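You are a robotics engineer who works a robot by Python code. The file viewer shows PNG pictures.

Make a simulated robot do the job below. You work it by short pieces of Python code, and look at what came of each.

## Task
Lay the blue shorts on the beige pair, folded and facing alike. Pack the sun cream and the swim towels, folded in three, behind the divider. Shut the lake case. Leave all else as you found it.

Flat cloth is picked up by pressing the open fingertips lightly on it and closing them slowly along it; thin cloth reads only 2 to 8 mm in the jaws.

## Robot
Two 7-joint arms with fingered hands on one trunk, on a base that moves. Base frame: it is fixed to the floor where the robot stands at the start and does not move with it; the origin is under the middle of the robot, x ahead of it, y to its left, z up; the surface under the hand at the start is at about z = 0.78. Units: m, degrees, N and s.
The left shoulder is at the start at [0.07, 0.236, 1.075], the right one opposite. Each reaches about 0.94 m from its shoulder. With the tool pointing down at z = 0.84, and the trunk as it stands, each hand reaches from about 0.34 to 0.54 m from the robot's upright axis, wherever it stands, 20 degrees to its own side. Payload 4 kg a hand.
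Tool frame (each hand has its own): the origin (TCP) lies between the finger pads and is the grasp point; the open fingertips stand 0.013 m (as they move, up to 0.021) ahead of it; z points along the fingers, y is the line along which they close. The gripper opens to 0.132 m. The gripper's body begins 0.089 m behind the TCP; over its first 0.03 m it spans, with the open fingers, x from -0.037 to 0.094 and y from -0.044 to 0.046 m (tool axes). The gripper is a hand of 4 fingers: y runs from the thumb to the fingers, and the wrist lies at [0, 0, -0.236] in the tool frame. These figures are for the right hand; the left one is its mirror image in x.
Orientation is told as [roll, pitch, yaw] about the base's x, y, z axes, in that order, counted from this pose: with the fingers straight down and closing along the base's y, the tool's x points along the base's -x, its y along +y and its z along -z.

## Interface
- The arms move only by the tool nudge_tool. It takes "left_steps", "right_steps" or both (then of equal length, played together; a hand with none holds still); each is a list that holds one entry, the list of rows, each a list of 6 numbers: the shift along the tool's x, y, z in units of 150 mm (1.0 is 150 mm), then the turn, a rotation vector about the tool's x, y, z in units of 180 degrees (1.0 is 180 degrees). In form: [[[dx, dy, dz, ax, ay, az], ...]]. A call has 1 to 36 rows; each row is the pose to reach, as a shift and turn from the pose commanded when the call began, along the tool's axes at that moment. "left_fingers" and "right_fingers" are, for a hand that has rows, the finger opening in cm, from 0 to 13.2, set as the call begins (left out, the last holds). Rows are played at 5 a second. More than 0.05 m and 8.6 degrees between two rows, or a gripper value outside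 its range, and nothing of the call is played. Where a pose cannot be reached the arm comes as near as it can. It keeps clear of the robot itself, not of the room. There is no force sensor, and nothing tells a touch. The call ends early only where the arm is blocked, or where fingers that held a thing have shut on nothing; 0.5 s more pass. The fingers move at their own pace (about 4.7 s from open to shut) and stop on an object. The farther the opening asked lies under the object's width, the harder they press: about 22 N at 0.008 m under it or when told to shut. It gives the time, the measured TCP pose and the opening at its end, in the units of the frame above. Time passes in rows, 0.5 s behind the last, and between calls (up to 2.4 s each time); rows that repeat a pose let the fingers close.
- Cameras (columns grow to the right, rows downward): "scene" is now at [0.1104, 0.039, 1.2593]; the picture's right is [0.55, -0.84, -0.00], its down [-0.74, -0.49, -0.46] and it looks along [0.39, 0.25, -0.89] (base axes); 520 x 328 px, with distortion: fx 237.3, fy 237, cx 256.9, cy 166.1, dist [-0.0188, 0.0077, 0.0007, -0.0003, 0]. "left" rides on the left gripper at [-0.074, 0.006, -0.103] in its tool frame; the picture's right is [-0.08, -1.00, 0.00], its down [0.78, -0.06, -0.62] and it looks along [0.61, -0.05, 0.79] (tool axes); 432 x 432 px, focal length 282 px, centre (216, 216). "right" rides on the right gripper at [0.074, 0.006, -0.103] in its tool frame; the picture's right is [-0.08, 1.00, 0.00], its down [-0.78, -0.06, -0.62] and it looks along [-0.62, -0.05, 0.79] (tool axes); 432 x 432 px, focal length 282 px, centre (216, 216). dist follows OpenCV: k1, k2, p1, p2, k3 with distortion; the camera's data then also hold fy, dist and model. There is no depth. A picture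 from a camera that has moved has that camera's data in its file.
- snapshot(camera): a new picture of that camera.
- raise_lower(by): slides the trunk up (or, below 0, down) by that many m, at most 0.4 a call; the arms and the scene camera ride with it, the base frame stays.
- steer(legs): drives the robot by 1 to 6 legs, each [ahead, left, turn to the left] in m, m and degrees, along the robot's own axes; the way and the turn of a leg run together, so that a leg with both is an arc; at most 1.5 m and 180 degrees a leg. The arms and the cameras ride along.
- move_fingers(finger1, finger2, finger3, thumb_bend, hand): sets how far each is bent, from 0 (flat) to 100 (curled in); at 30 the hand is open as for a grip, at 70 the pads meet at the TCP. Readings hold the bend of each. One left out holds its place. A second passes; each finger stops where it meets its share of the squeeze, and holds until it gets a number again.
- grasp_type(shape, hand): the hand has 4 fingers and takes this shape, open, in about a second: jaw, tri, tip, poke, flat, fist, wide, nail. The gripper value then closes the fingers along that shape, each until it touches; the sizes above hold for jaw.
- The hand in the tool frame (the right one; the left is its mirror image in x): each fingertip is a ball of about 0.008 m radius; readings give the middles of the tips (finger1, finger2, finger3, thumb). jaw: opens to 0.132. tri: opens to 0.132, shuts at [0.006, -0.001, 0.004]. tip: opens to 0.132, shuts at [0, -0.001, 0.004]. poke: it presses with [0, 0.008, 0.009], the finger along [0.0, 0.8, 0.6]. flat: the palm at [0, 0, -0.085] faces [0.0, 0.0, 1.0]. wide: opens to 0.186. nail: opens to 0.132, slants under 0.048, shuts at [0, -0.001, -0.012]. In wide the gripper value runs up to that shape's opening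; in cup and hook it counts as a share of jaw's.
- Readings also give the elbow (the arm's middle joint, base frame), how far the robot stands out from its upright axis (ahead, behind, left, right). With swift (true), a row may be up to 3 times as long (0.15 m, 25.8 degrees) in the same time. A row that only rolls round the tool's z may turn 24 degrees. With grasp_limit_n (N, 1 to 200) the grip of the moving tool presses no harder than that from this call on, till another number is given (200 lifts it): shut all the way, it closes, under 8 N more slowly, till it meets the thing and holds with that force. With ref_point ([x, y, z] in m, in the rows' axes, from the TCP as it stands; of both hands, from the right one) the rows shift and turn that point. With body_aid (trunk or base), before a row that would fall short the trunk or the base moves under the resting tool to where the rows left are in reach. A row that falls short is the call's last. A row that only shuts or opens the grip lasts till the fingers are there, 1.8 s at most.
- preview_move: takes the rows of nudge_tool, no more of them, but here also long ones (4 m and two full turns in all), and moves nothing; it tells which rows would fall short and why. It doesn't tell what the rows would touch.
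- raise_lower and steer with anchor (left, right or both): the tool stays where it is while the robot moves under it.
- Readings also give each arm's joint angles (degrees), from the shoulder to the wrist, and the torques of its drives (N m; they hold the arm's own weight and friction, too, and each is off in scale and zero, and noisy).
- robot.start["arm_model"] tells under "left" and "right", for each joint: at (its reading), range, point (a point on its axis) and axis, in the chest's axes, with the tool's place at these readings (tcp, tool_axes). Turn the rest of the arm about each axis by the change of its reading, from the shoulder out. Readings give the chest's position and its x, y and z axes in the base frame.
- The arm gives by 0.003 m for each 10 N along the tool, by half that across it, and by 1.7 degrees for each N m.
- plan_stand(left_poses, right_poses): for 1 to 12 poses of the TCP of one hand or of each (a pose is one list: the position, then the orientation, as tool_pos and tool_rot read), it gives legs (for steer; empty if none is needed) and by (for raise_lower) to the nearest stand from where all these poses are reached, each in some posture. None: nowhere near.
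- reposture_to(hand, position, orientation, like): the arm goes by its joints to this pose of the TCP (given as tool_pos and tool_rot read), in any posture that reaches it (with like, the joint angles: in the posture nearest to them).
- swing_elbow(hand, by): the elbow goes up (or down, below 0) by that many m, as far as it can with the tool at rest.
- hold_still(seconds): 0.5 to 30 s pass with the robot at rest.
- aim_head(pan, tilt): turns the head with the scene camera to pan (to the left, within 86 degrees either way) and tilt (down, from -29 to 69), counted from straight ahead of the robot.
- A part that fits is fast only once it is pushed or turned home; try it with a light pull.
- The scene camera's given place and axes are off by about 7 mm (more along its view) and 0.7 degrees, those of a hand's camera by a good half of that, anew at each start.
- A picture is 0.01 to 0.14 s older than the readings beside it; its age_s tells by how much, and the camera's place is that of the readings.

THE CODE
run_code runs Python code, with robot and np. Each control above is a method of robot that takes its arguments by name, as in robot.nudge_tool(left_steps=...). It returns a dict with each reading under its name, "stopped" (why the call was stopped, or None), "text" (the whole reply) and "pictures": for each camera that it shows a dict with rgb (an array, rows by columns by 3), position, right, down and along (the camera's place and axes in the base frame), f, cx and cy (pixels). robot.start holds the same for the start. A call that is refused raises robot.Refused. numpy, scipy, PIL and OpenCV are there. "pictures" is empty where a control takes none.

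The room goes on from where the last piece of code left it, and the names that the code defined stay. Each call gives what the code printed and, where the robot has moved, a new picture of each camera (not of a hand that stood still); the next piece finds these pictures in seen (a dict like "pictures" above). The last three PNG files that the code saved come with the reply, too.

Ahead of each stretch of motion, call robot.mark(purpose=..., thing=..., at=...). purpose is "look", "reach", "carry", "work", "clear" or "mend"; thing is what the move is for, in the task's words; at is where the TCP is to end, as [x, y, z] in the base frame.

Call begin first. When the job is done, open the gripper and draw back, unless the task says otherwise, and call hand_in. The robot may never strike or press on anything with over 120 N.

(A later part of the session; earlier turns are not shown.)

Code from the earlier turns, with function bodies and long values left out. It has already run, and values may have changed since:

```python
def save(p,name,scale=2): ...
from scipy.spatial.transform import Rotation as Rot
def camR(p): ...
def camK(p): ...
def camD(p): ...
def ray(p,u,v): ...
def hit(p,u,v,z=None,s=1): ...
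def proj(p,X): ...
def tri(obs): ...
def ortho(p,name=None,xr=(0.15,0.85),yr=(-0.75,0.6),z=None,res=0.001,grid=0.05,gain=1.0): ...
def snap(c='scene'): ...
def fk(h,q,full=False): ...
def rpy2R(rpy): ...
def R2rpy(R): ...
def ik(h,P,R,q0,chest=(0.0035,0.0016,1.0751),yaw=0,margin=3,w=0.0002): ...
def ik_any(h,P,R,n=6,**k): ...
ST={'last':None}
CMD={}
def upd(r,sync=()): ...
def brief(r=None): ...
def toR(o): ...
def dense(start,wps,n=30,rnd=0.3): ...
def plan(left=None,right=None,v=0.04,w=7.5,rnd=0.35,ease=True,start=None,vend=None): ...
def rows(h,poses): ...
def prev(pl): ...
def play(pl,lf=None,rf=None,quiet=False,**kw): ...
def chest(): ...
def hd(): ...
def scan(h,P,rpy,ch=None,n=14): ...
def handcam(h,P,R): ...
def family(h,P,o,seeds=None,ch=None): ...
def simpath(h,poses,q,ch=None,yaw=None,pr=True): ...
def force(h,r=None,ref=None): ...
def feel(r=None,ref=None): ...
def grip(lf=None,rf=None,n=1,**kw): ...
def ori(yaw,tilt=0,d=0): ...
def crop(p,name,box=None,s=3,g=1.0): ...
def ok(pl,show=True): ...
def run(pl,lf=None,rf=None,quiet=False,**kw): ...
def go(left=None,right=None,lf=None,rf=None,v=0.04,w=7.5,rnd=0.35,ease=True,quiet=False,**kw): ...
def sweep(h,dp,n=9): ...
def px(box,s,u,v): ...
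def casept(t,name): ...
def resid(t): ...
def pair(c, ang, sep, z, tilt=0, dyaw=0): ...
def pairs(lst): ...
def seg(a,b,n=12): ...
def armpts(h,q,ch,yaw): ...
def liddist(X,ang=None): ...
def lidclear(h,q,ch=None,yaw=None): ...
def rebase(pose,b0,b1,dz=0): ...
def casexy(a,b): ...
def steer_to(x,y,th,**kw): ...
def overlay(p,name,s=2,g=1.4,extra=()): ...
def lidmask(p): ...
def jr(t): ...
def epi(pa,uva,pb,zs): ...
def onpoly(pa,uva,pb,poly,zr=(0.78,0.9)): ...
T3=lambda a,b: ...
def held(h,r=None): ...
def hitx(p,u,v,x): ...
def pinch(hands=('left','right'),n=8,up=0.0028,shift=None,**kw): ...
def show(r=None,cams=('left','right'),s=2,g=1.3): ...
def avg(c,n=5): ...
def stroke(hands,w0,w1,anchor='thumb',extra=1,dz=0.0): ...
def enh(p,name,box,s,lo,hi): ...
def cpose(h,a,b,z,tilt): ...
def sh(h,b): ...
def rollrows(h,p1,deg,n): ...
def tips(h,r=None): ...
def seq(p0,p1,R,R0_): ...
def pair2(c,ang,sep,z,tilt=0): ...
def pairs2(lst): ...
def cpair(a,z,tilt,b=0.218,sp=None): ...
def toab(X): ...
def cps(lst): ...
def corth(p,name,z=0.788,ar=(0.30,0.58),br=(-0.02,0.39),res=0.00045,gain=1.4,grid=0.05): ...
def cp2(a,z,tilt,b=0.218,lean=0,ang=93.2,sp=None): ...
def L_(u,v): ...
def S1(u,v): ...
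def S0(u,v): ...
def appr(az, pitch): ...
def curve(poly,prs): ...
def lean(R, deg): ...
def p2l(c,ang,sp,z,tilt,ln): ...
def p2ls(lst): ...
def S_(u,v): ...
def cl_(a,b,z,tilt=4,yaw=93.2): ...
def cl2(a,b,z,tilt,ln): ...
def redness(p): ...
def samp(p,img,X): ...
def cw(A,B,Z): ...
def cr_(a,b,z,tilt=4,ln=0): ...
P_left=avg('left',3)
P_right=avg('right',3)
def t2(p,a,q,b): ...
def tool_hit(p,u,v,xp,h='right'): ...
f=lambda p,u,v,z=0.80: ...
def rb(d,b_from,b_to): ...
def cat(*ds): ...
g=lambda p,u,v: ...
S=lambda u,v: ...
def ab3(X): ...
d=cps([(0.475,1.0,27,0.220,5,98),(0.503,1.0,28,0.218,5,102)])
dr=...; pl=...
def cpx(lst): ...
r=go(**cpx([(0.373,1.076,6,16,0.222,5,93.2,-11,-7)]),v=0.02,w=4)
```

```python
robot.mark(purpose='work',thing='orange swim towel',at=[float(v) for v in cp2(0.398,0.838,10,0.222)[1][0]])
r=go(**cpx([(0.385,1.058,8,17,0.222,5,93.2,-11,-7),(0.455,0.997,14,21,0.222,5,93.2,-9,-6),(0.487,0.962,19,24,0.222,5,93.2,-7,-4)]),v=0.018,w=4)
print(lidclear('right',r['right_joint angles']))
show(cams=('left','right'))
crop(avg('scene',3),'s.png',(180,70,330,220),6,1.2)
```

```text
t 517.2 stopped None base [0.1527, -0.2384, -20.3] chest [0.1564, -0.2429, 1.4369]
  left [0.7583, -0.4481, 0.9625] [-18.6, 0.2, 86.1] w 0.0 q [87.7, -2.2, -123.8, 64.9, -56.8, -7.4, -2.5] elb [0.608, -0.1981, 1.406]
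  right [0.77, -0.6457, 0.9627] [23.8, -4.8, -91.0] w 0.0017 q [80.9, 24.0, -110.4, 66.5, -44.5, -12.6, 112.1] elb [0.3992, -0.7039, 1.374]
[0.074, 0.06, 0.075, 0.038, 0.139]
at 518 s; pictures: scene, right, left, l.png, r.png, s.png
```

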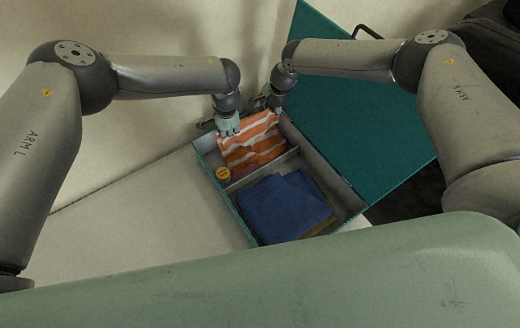

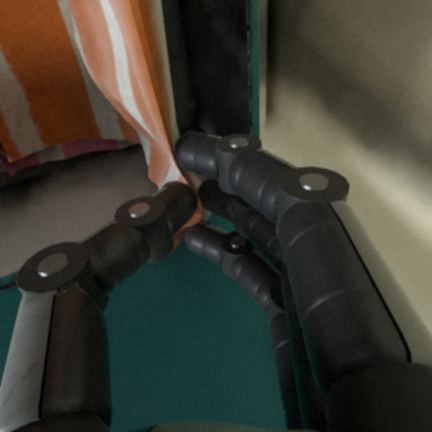

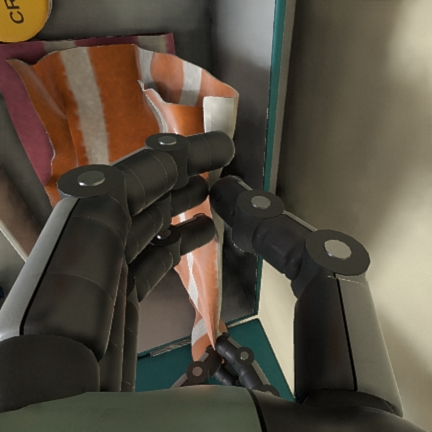

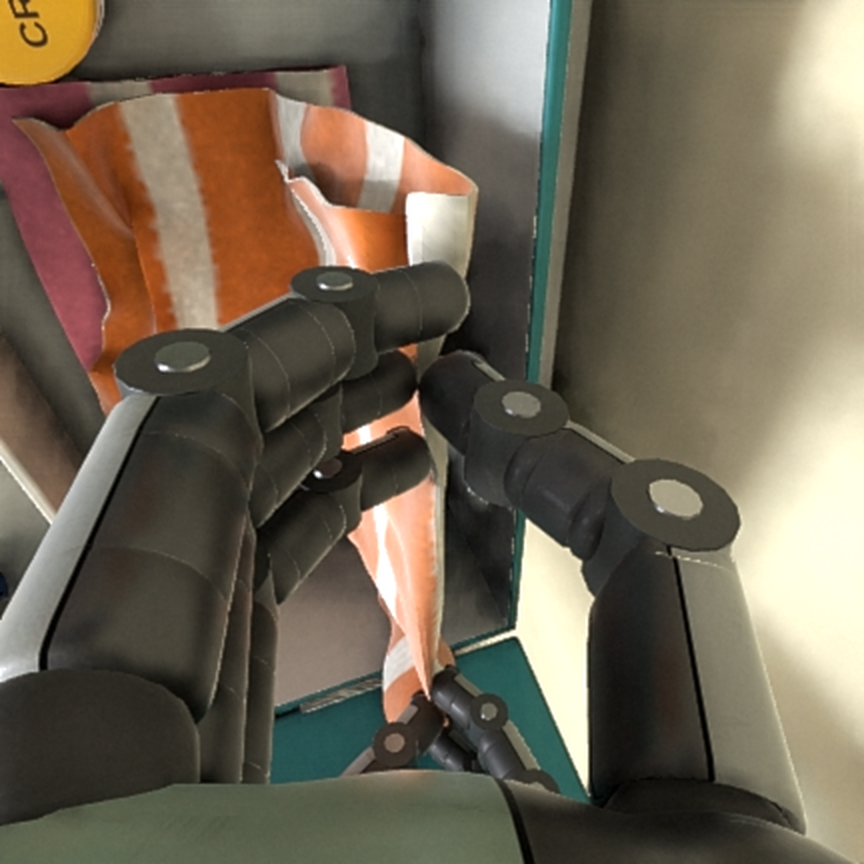

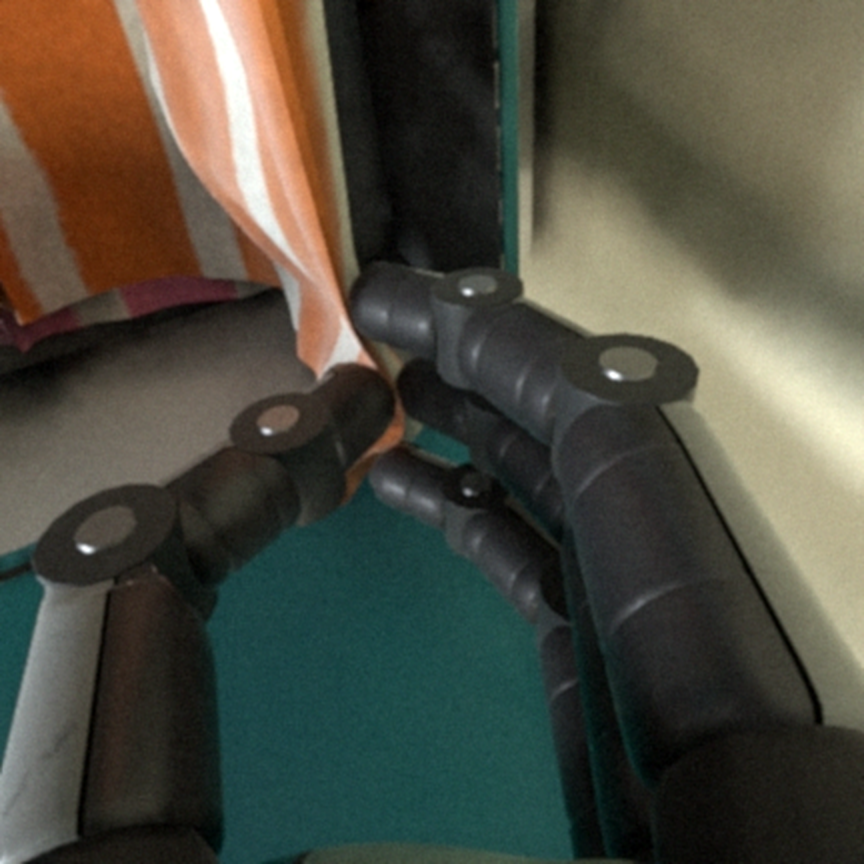

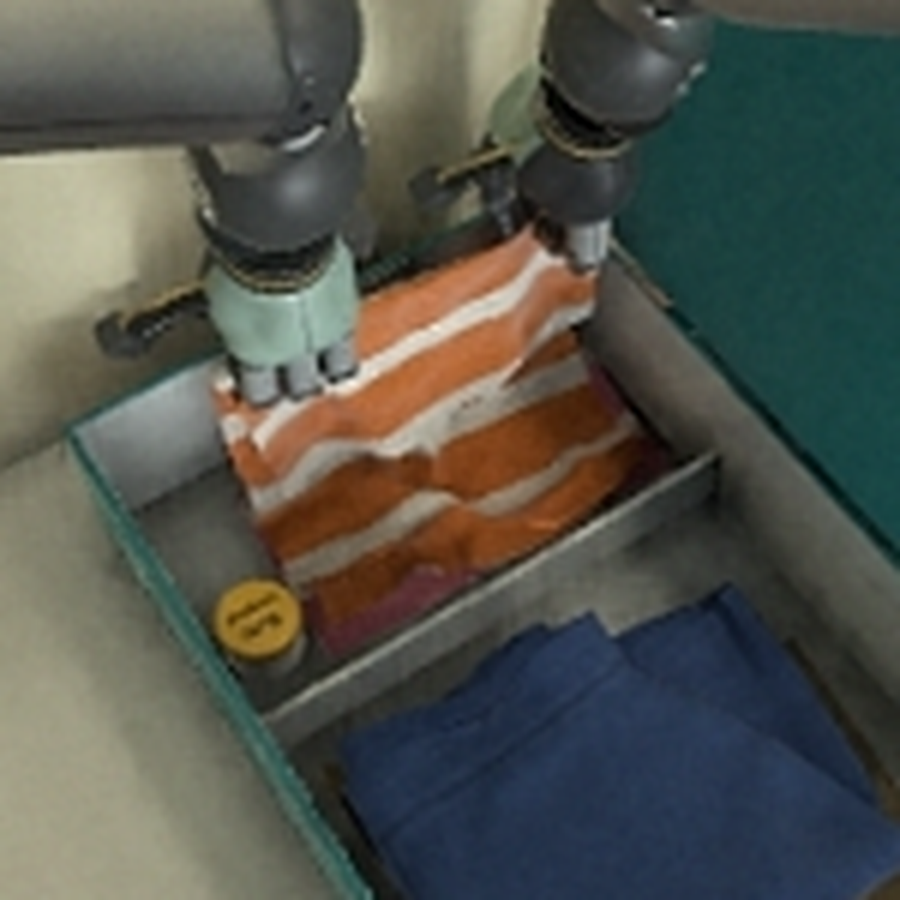

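```python
ps=avg('scene',6)
corth(ps,'os.png',0.80,(0.30,0.56),(0.0,0.42),0.0005,1.5)
corth(P_left,'ol.png',0.80,(0.30,0.56),(0.0,0.42),0.0005,1.2)
corth(P_right,'or.png',0.80,(0.30,0.56),(0.0,0.42),0.0005,1.7)
```

```text
at 518 s; pictures: os.png, ol.png, or.png
```

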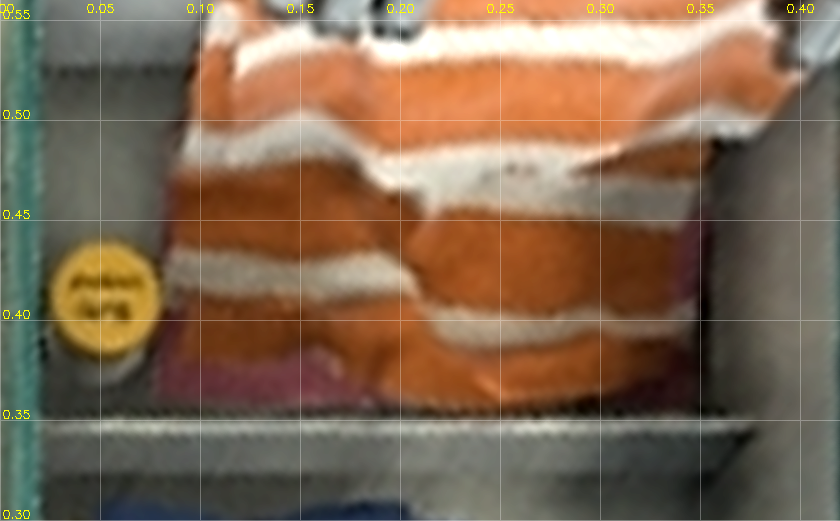

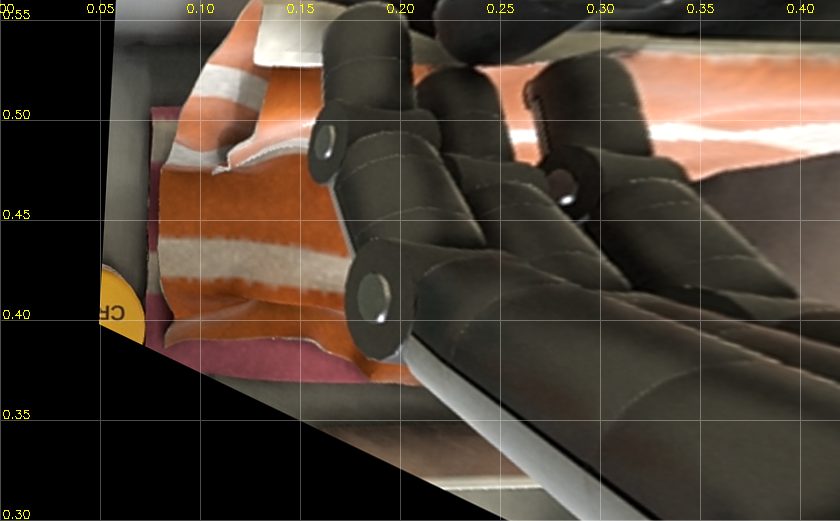

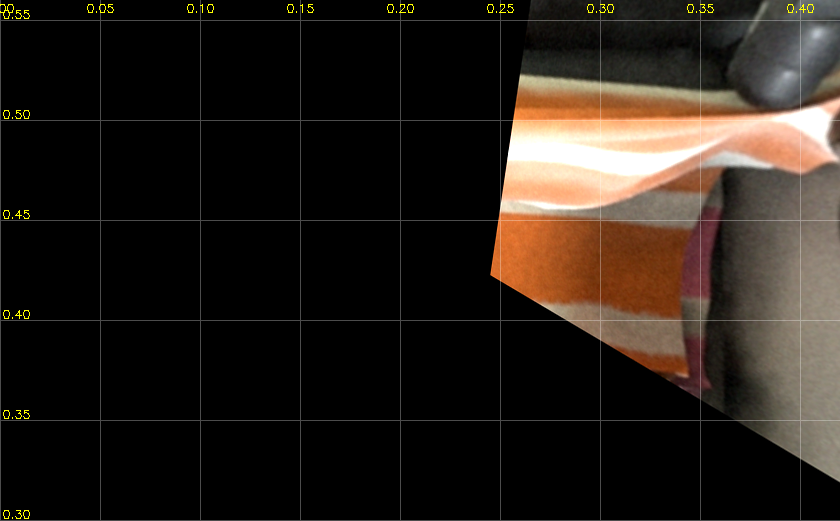

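```python
robot.mark(purpose='mend',thing='orange swim towel',at=[float(v) for v in cp2(0.487,0.96,24,0.222)[1][0]])
d=cpx([(0.42,1.04,10,19,0.222,5,93.2,-10,-7),(0.365,1.09,6,16,0.222,5,93.2,-11,-8),(0.352,1.083,6,16,0.222,5,93.2,-11,-8)])
r=go(**d,v=0.025,w=4,quiet=True)
d=cpx([(0.356,1.067,6,16,0.222,5,93.2,-11,-8),(0.425,1.054,9,19,0.222,5,93.2,-11,-8),(0.462,1.01,14,22,0.222,5,93.2,-9,-6),(0.487,0.962,19,24,0.222,5,93.2,-7,-4)])
r=go(**d,v=0.016,w=4)
show(cams=('left','right'))
ps=avg('scene',5)
corth(ps,'os.png',0.80,(0.30,0.56),(0.0,0.42),0.0005,1.5)
```

```text
t 523.6 stopped None base [0.1527, -0.2384, -20.3] chest [0.1563, -0.2427, 1.4377]
  left [0.7583, -0.448, 0.9627] [-18.8, 0.1, 86.2] w 0.0 q [87.4, -2.2, -123.5, 64.7, -57.1, -7.8, -2.7] elb [0.6073, -0.199, 1.4051]
  right [0.7694, -0.6453, 0.9629] [23.8, -5.0, -90.8] w 0.0017 q [80.6, 24.1, -110.0, 66.5, -44.6, -13.0, 111.7] elb [0.398, -0.7039, 1.374]
at 524 s; pictures: scene, l.png, r.png, os.png
```

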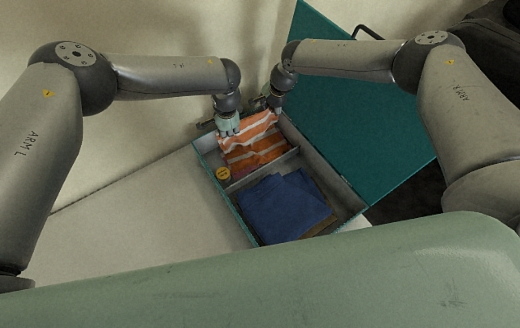

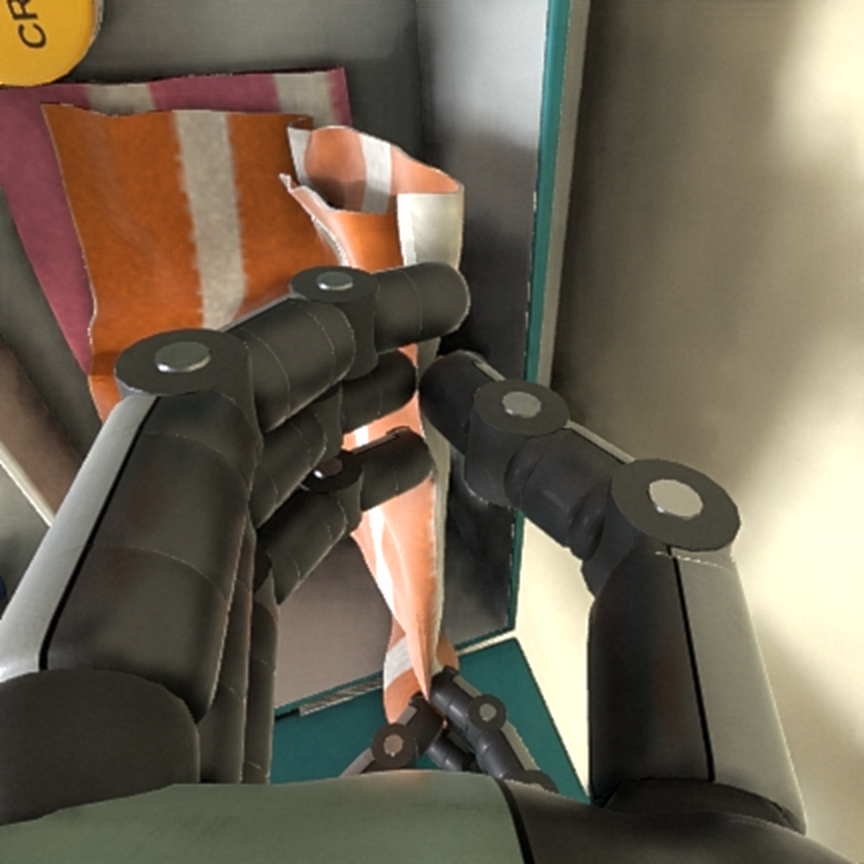

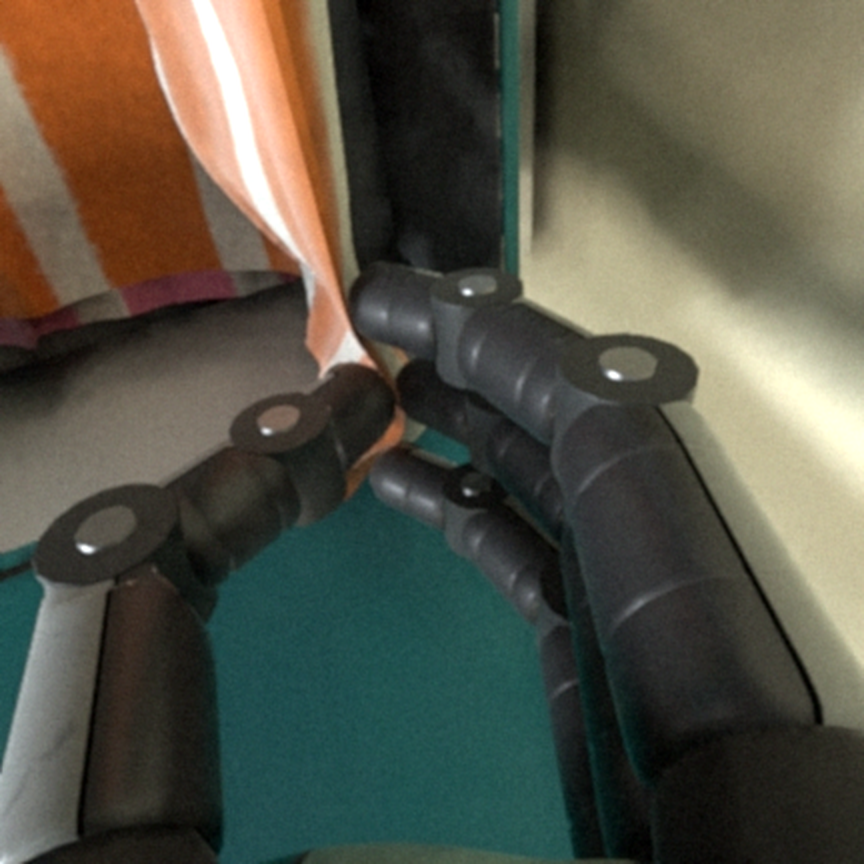

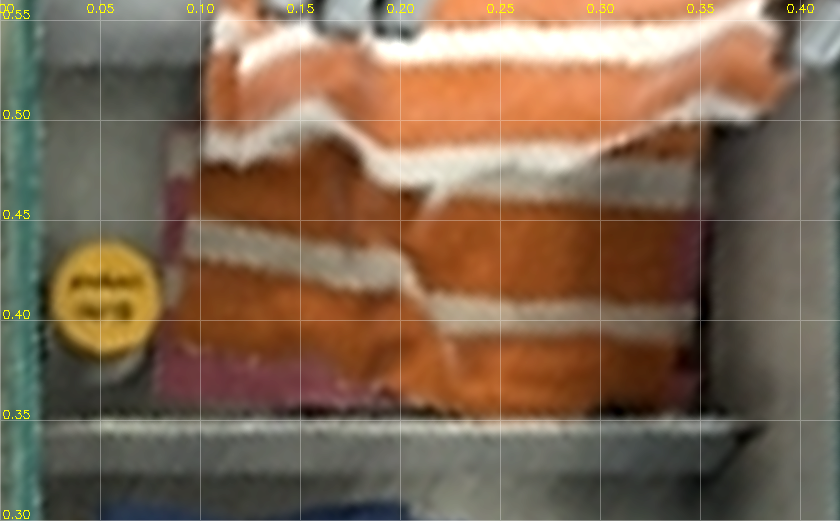

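```python
robot.mark(purpose='work',thing='orange swim towel',at=[float(v) for v in cp2(0.398,0.838,10,0.222)[1][0]])
d=cpx([(0.482,0.995,18,25,0.222,5,101,-14,-10),(0.488,1.0,18,26,0.222,5,103.5,-16,-12)])
r=go(**d,v=0.016,w=4,quiet=True)
d=cpx([(0.497,0.975,20,25,0.222,5,99,-12,-8),(0.508,0.946,22,25,0.222,5,93,-7,-4)])
r=go(**d,v=0.016,w=4)
print(lidclear('right',r['right_joint angles']))
show(cams=('left','right'))
ps=avg('scene',5)
corth(ps,'os.png',0.80,(0.30,0.56),(0.0,0.42),0.0005,1.5)
```

```text
t 527.2 stopped None base [0.1527, -0.2385, -20.3] chest [0.1566, -0.2425, 1.4366]
  left [0.7792, -0.4463, 0.947] [-21.9, 0.2, 86.1] w 0.0 q [83.9, -2.0, -122.0, 60.4, -56.0, -12.4, -7.0] elb [0.6051, -0.1971, 1.3839]
  right [0.7906, -0.644, 0.9467] [24.9, -5.0, -91.0] w 0.0017 q [78.3, 20.2, -110.0, 58.9, -42.0, -11.2, 109.2] elb [0.4099, -0.684, 1.3581]
[0.074, 0.067, 0.073, 0.036, 0.137]
at 527 s; pictures: scene, right, left, l.png, r.png, os.png
```

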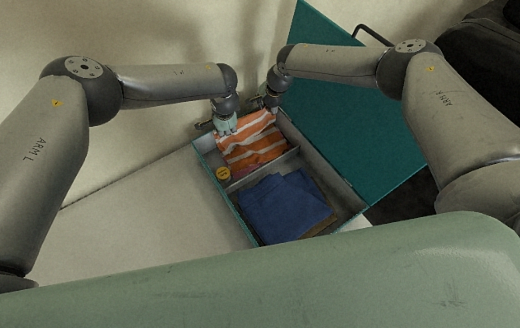

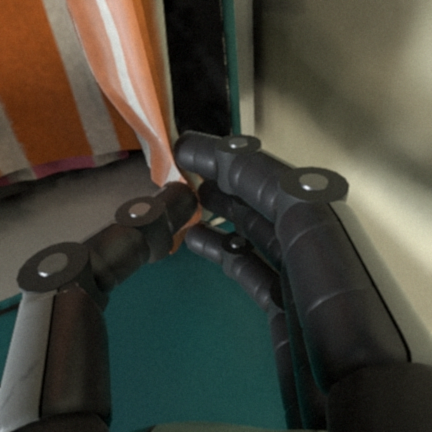

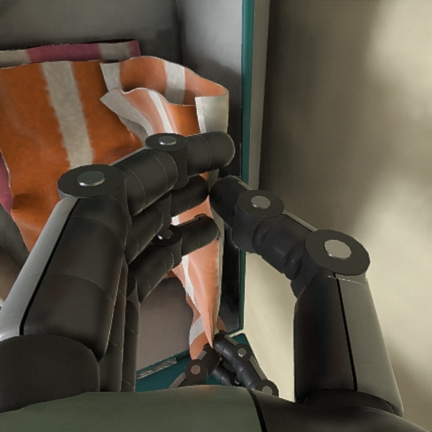

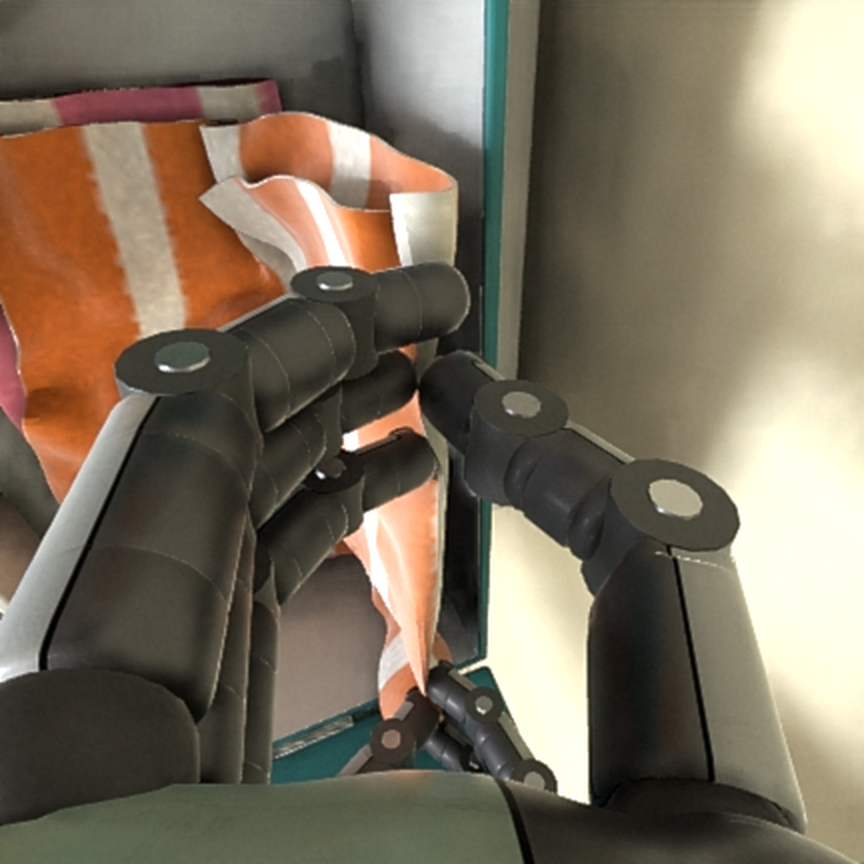

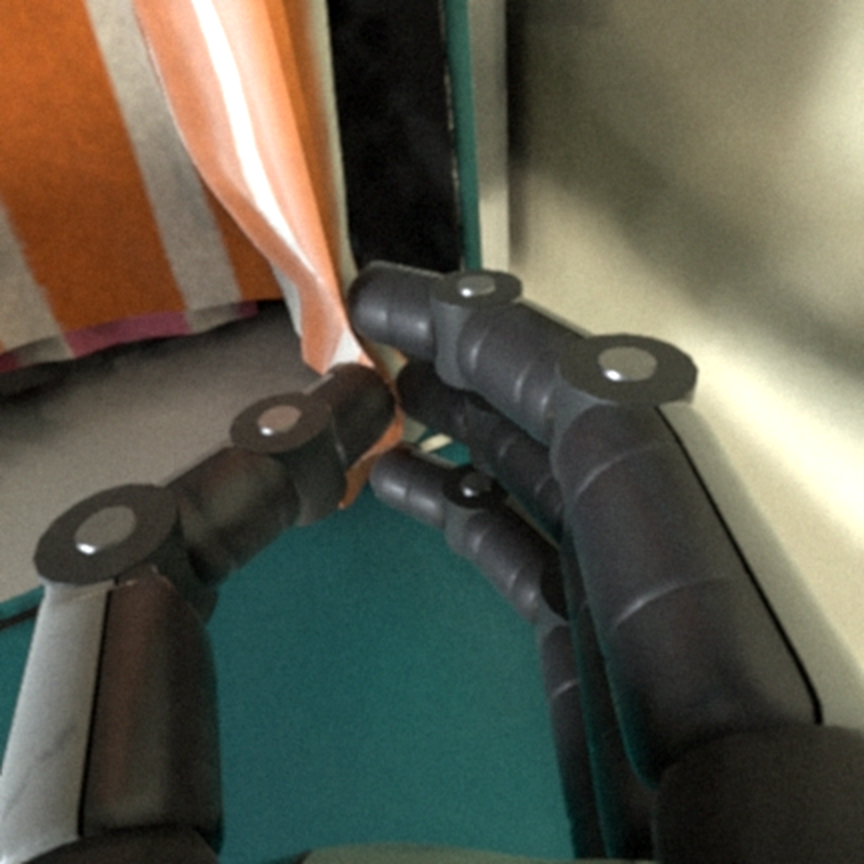

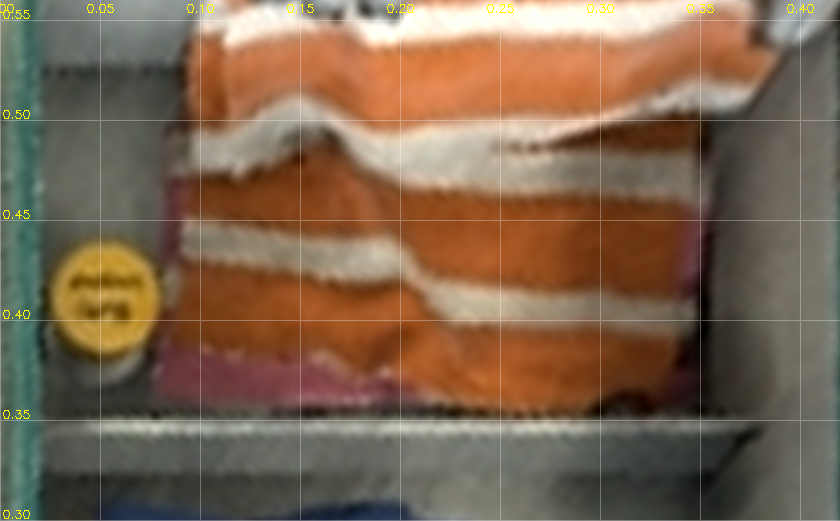

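```python
d=cpx([(0.487,1.0,18,25,0.222,5,100,-13,-10),(0.484,1.03,17,26,0.222,5,103,-16,-12)])
r=go(**d,v=0.018,w=4,quiet=True)
d=cpx([(0.497,0.99,20,25,0.222,5,99,-12,-8),(0.512,0.944,22,25,0.222,5,92.5,-7,-4)])
r=go(**d,v=0.018,w=4)
show(cams=('left','right'))
ps=avg('scene',5)
corth(ps,'os.png',0.80,(0.30,0.56),(0.0,0.42),0.0005,1.5)
```

```text
t 531.7 stopped None base [0.1527, -0.2385, -20.3] chest [0.1565, -0.2426, 1.4362]
  left [0.7849, -0.4462, 0.9445] [-21.8, 0.1, 85.5] w 0.0 q [83.1, -1.8, -121.1, 58.6, -56.0, -12.4, -9.4] elb [0.6051, -0.196, 1.3791]
  right [0.7942, -0.6437, 0.9452] [25.0, -4.9, -91.3] w 0.0017 q [78.2, 19.4, -110.1, 57.5, -41.9, -10.7, 109.2] elb [0.4117, -0.68, 1.3569]
at 532 s; pictures: scene, right, left, l.png, r.png, os.png
```

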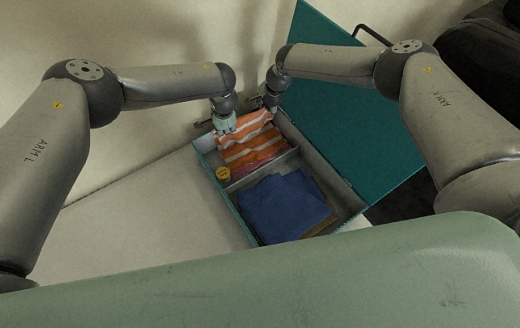

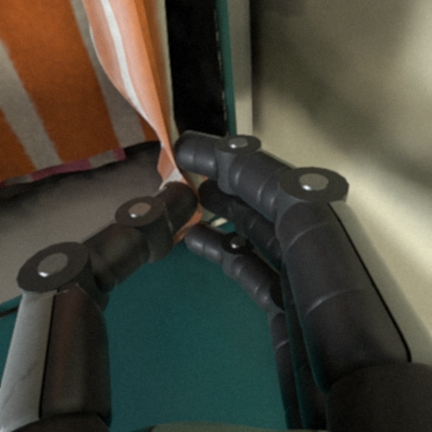

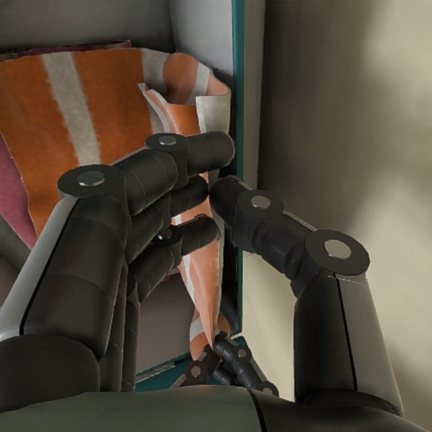

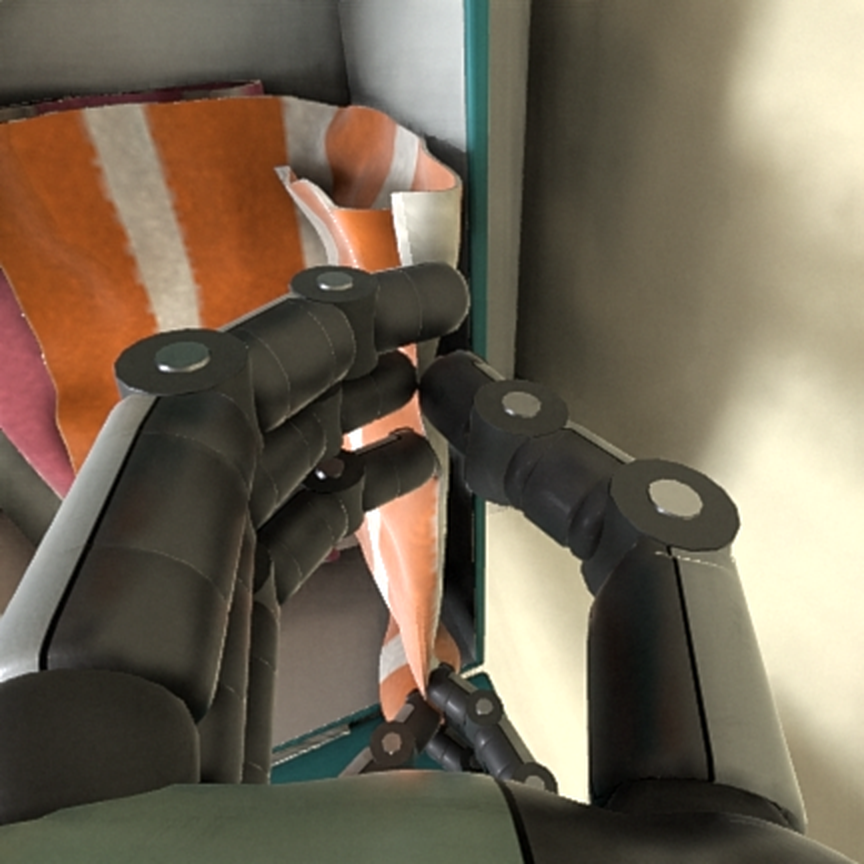

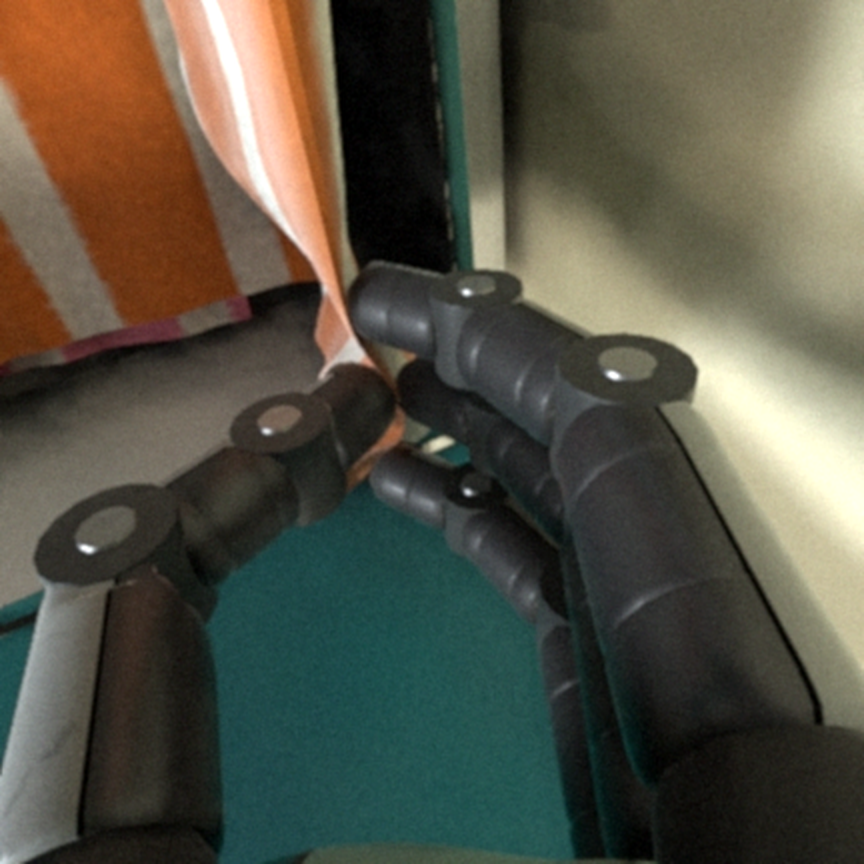

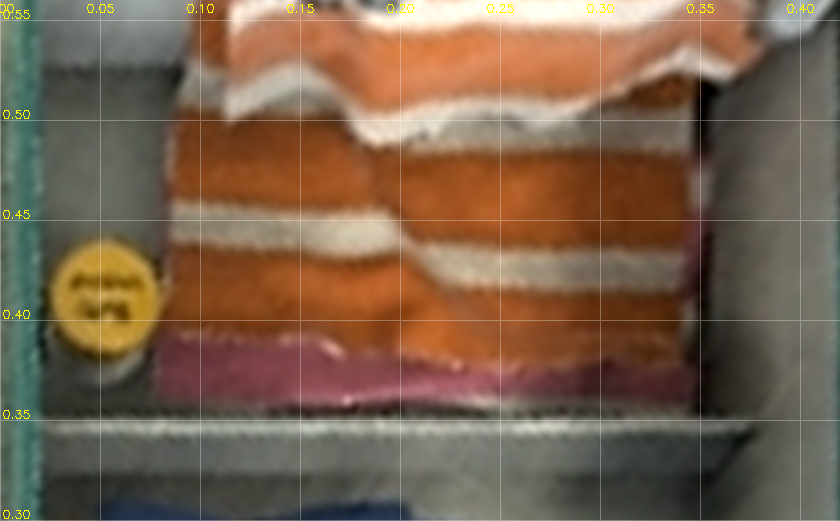

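```python
sep=0.199
d=cpx([(0.519,0.933,22,25,0.221,5,91,-5,-3),(0.496,0.927,19,22,0.221,5,90.5,-4,-2),(0.456,0.884,13,16,0.220,4,90,-2,-1),(0.415,0.841,7,10,0.219,3,89.5,0,0)])
r=go(**d,v=0.016,w=4)
print(lidclear('right',r['right_joint angles']))
show(cams=('left','right'))
corth(P_left,'ol.png',0.81,(0.30,0.56),(0.0,0.42),0.0005,1.2)
```

```text
t 534.6 stopped None base [0.1527, -0.2384, -20.3] chest [0.1558, -0.2424, 1.4365]
  left [0.6935, -0.4498, 0.841] [-6.8, 0.0, 89.5] w 0.0 q [70.3, -8.9, -121.6, 43.2, -55.0, -1.2, -11.0] elb [0.564, -0.226, 1.3071]
  right [0.6913, -0.646, 0.8418] [10.1, -3.1, -90.8] w 0.0016 q [70.0, 18.3, -112.2, 52.0, -47.3, -5.0, 108.0] elb [0.402, -0.6698, 1.3102]
[0.058, 0.063, 0.051, 0.018, 0.119]
at 535 s; pictures: scene, right, left, l.png, r.png, ol.png
```

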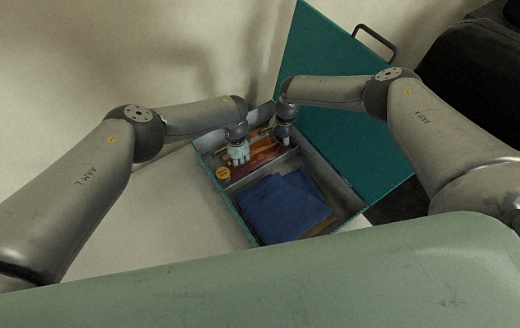

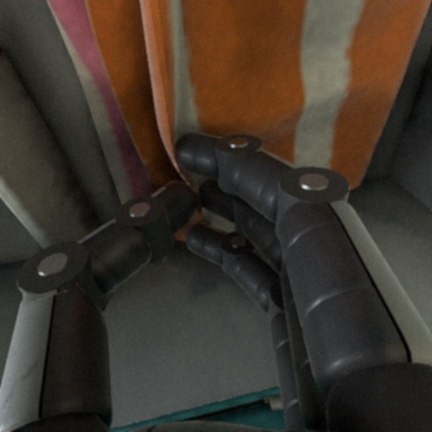

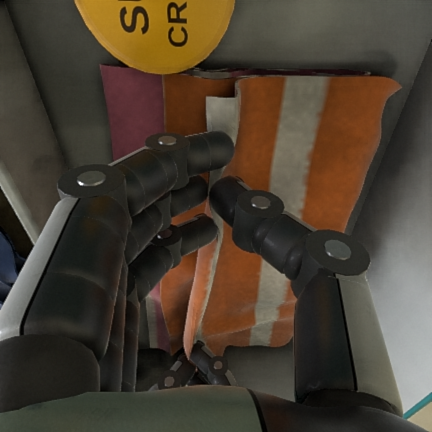

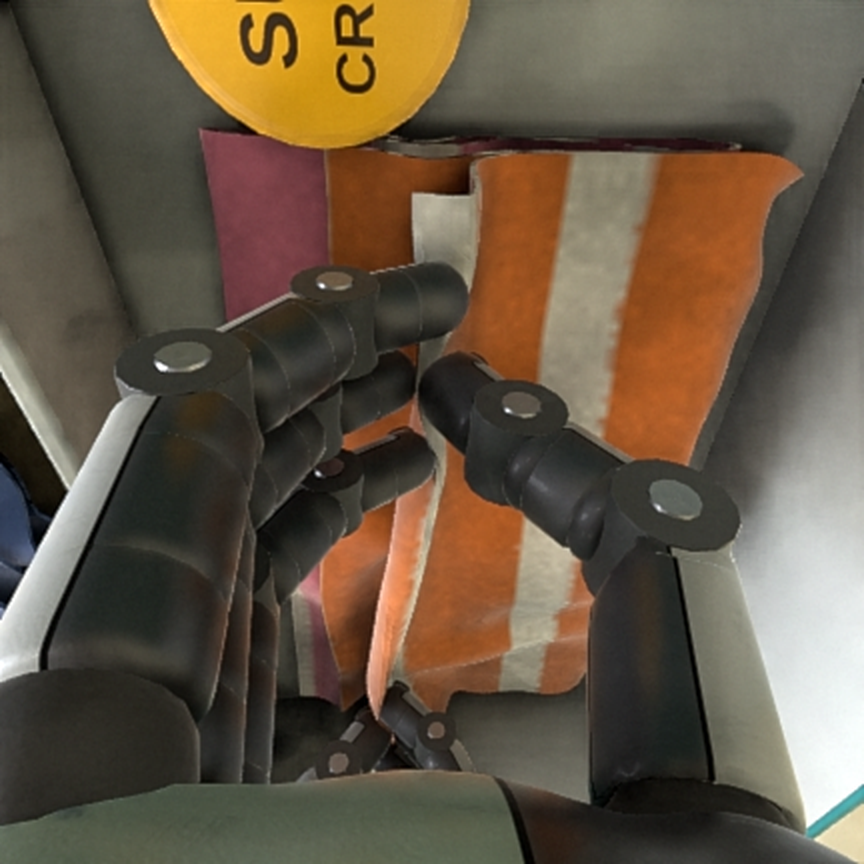

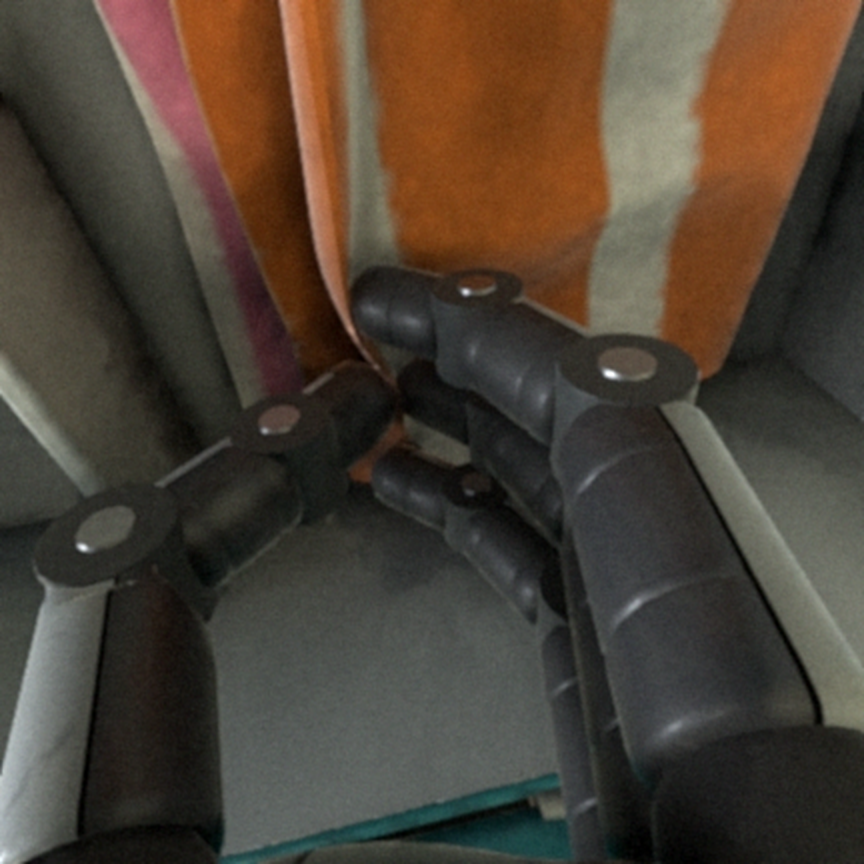

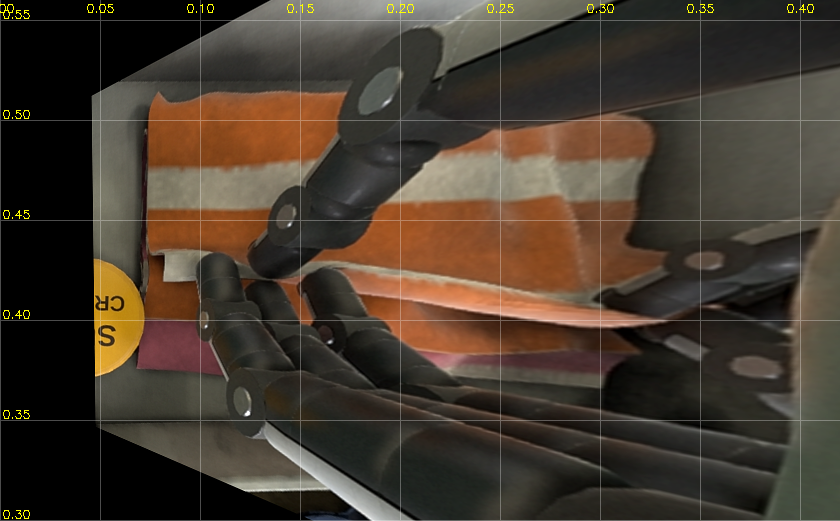

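```python
robot.mark(purpose='clear',thing='orange swim towel',at=[float(v) for v in cp2(0.385,0.90,10,0.215)[1][0]])
r=go(**cpx([(0.406,0.836,6,10,0.218,4,89.5,0,0)]),v=0.01,w=4,quiet=True)
d=cpx([(0.394,0.85,7,10,0.217,4,89.5,0,0),(0.384,0.895,8,11,0.215,4,90,0,0)])
pl=plan(d['left'],d['right'],0.009,4,0.35,False); print(len(pl['left']))
r=run(pl,4.0,4.0)
show(cams=('left','right'))
corth(P_left,'ol.png',0.81,(0.30,0.56),(0.0,0.42),0.0005,1.2)
```

```text
8
t 538.0 stopped None base [0.1527, -0.2384, -20.3] chest [0.1552, -0.2429, 1.4364]
  left [0.6609, -0.4463, 0.8955] [-8.1, 0.1, 89.9] w 0.0394 q [76.8, -2.2, -116.0, 64.6, -61.3, -9.8, -0.5] elb [0.5961, -0.1961, 1.3439]
  right [0.6609, -0.6454, 0.8955] [11.4, -4.0, -90.2] w 0.0402 q [76.3, 28.5, -111.6, 73.3, -50.9, -12.5, 114.5] elb [0.375, -0.722, 1.3501]
at 538 s; pictures: scene, right, left, l.png, r.png, ol.png
```

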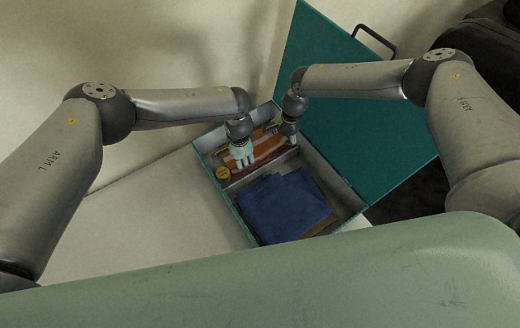

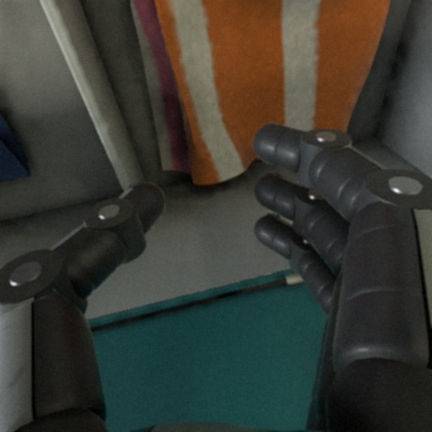

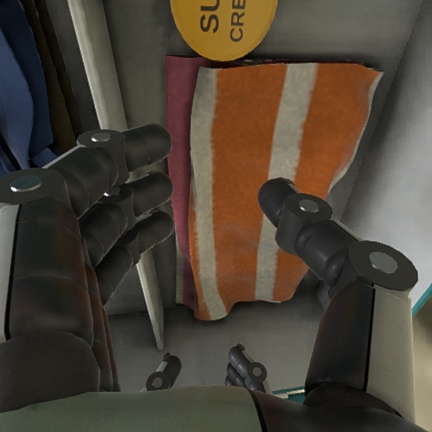

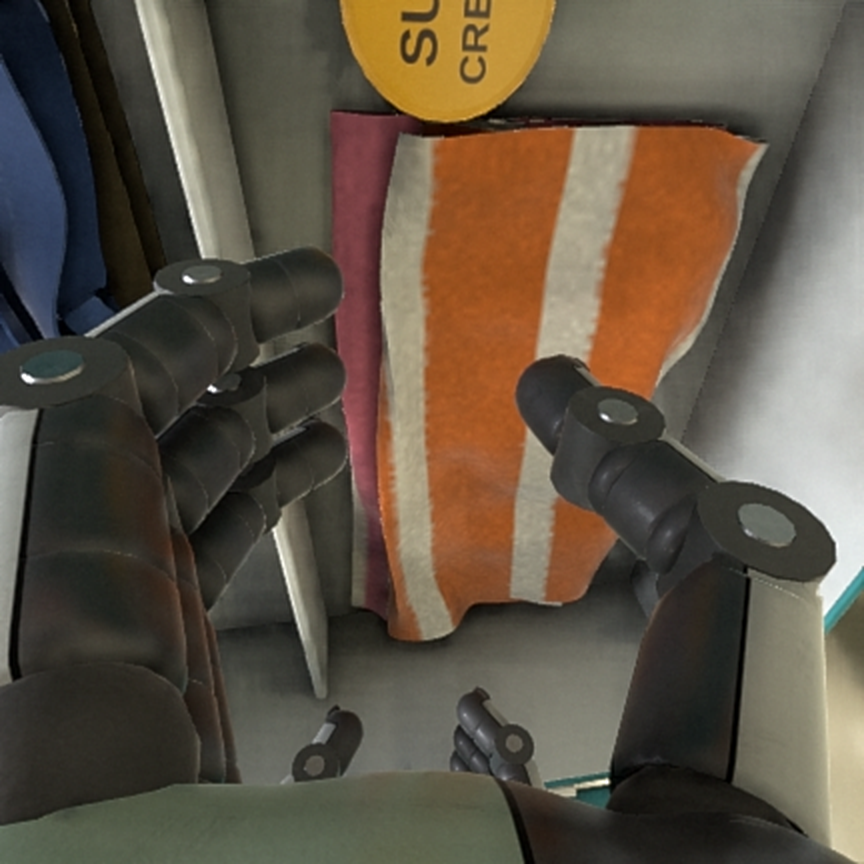

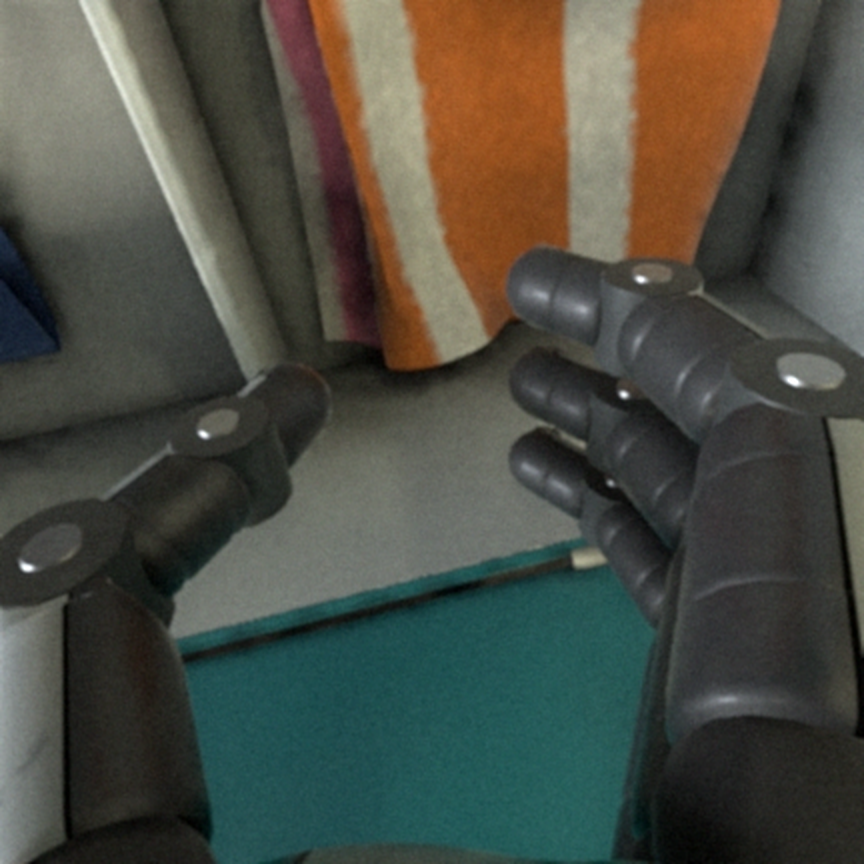

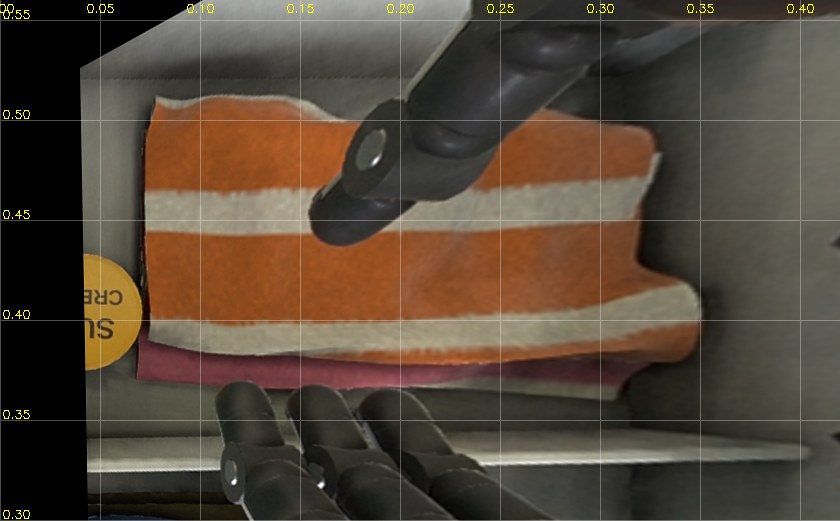

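```python
TS2=(-0.09,-0.06,-11.0)
robot.mark(purpose='reach',thing='yellow swim towel',at=[0.27,-0.28,0.85])
r=go(**cpx([(0.385,0.96,9,12,0.205,3,91,0,0),(0.39,1.02,12,14,0.18,2,93,0,0)]),v=0.035,w=6,quiet=True)
r=steer_to(*TS2)
ps=avg('scene',8); P_scene=ps
crop(ps,'s.png',None,2,1.2)
ortho(ps,'o.png',(0.15,0.45),(-0.42,-0.02),0.795,0.0004,0.05,1.4)
```

```text
t 542.1 stopped None base [-0.0951, -0.062, -10.9] chest [-0.0912, -0.0631, 1.4347]
  left [0.4345, -0.1452, 1.0207] [-12.0, 0.0, 102.5] w 0.0394 q [91.6, 6.6, -111.6, 89.4, -71.8, -9.9, 16.2] elb [0.3611, 0.104, 1.433]
  right [0.4777, -0.3398, 1.021] [14.2, -2.2, -77.6] w 0.0403 q [88.4, 33.3, -107.3, 89.9, -60.9, -11.1, 122.2] elb [0.2001, -0.525, 1.4171]
at 542 s; pictures: scene, right, left, s.png, o.png
```

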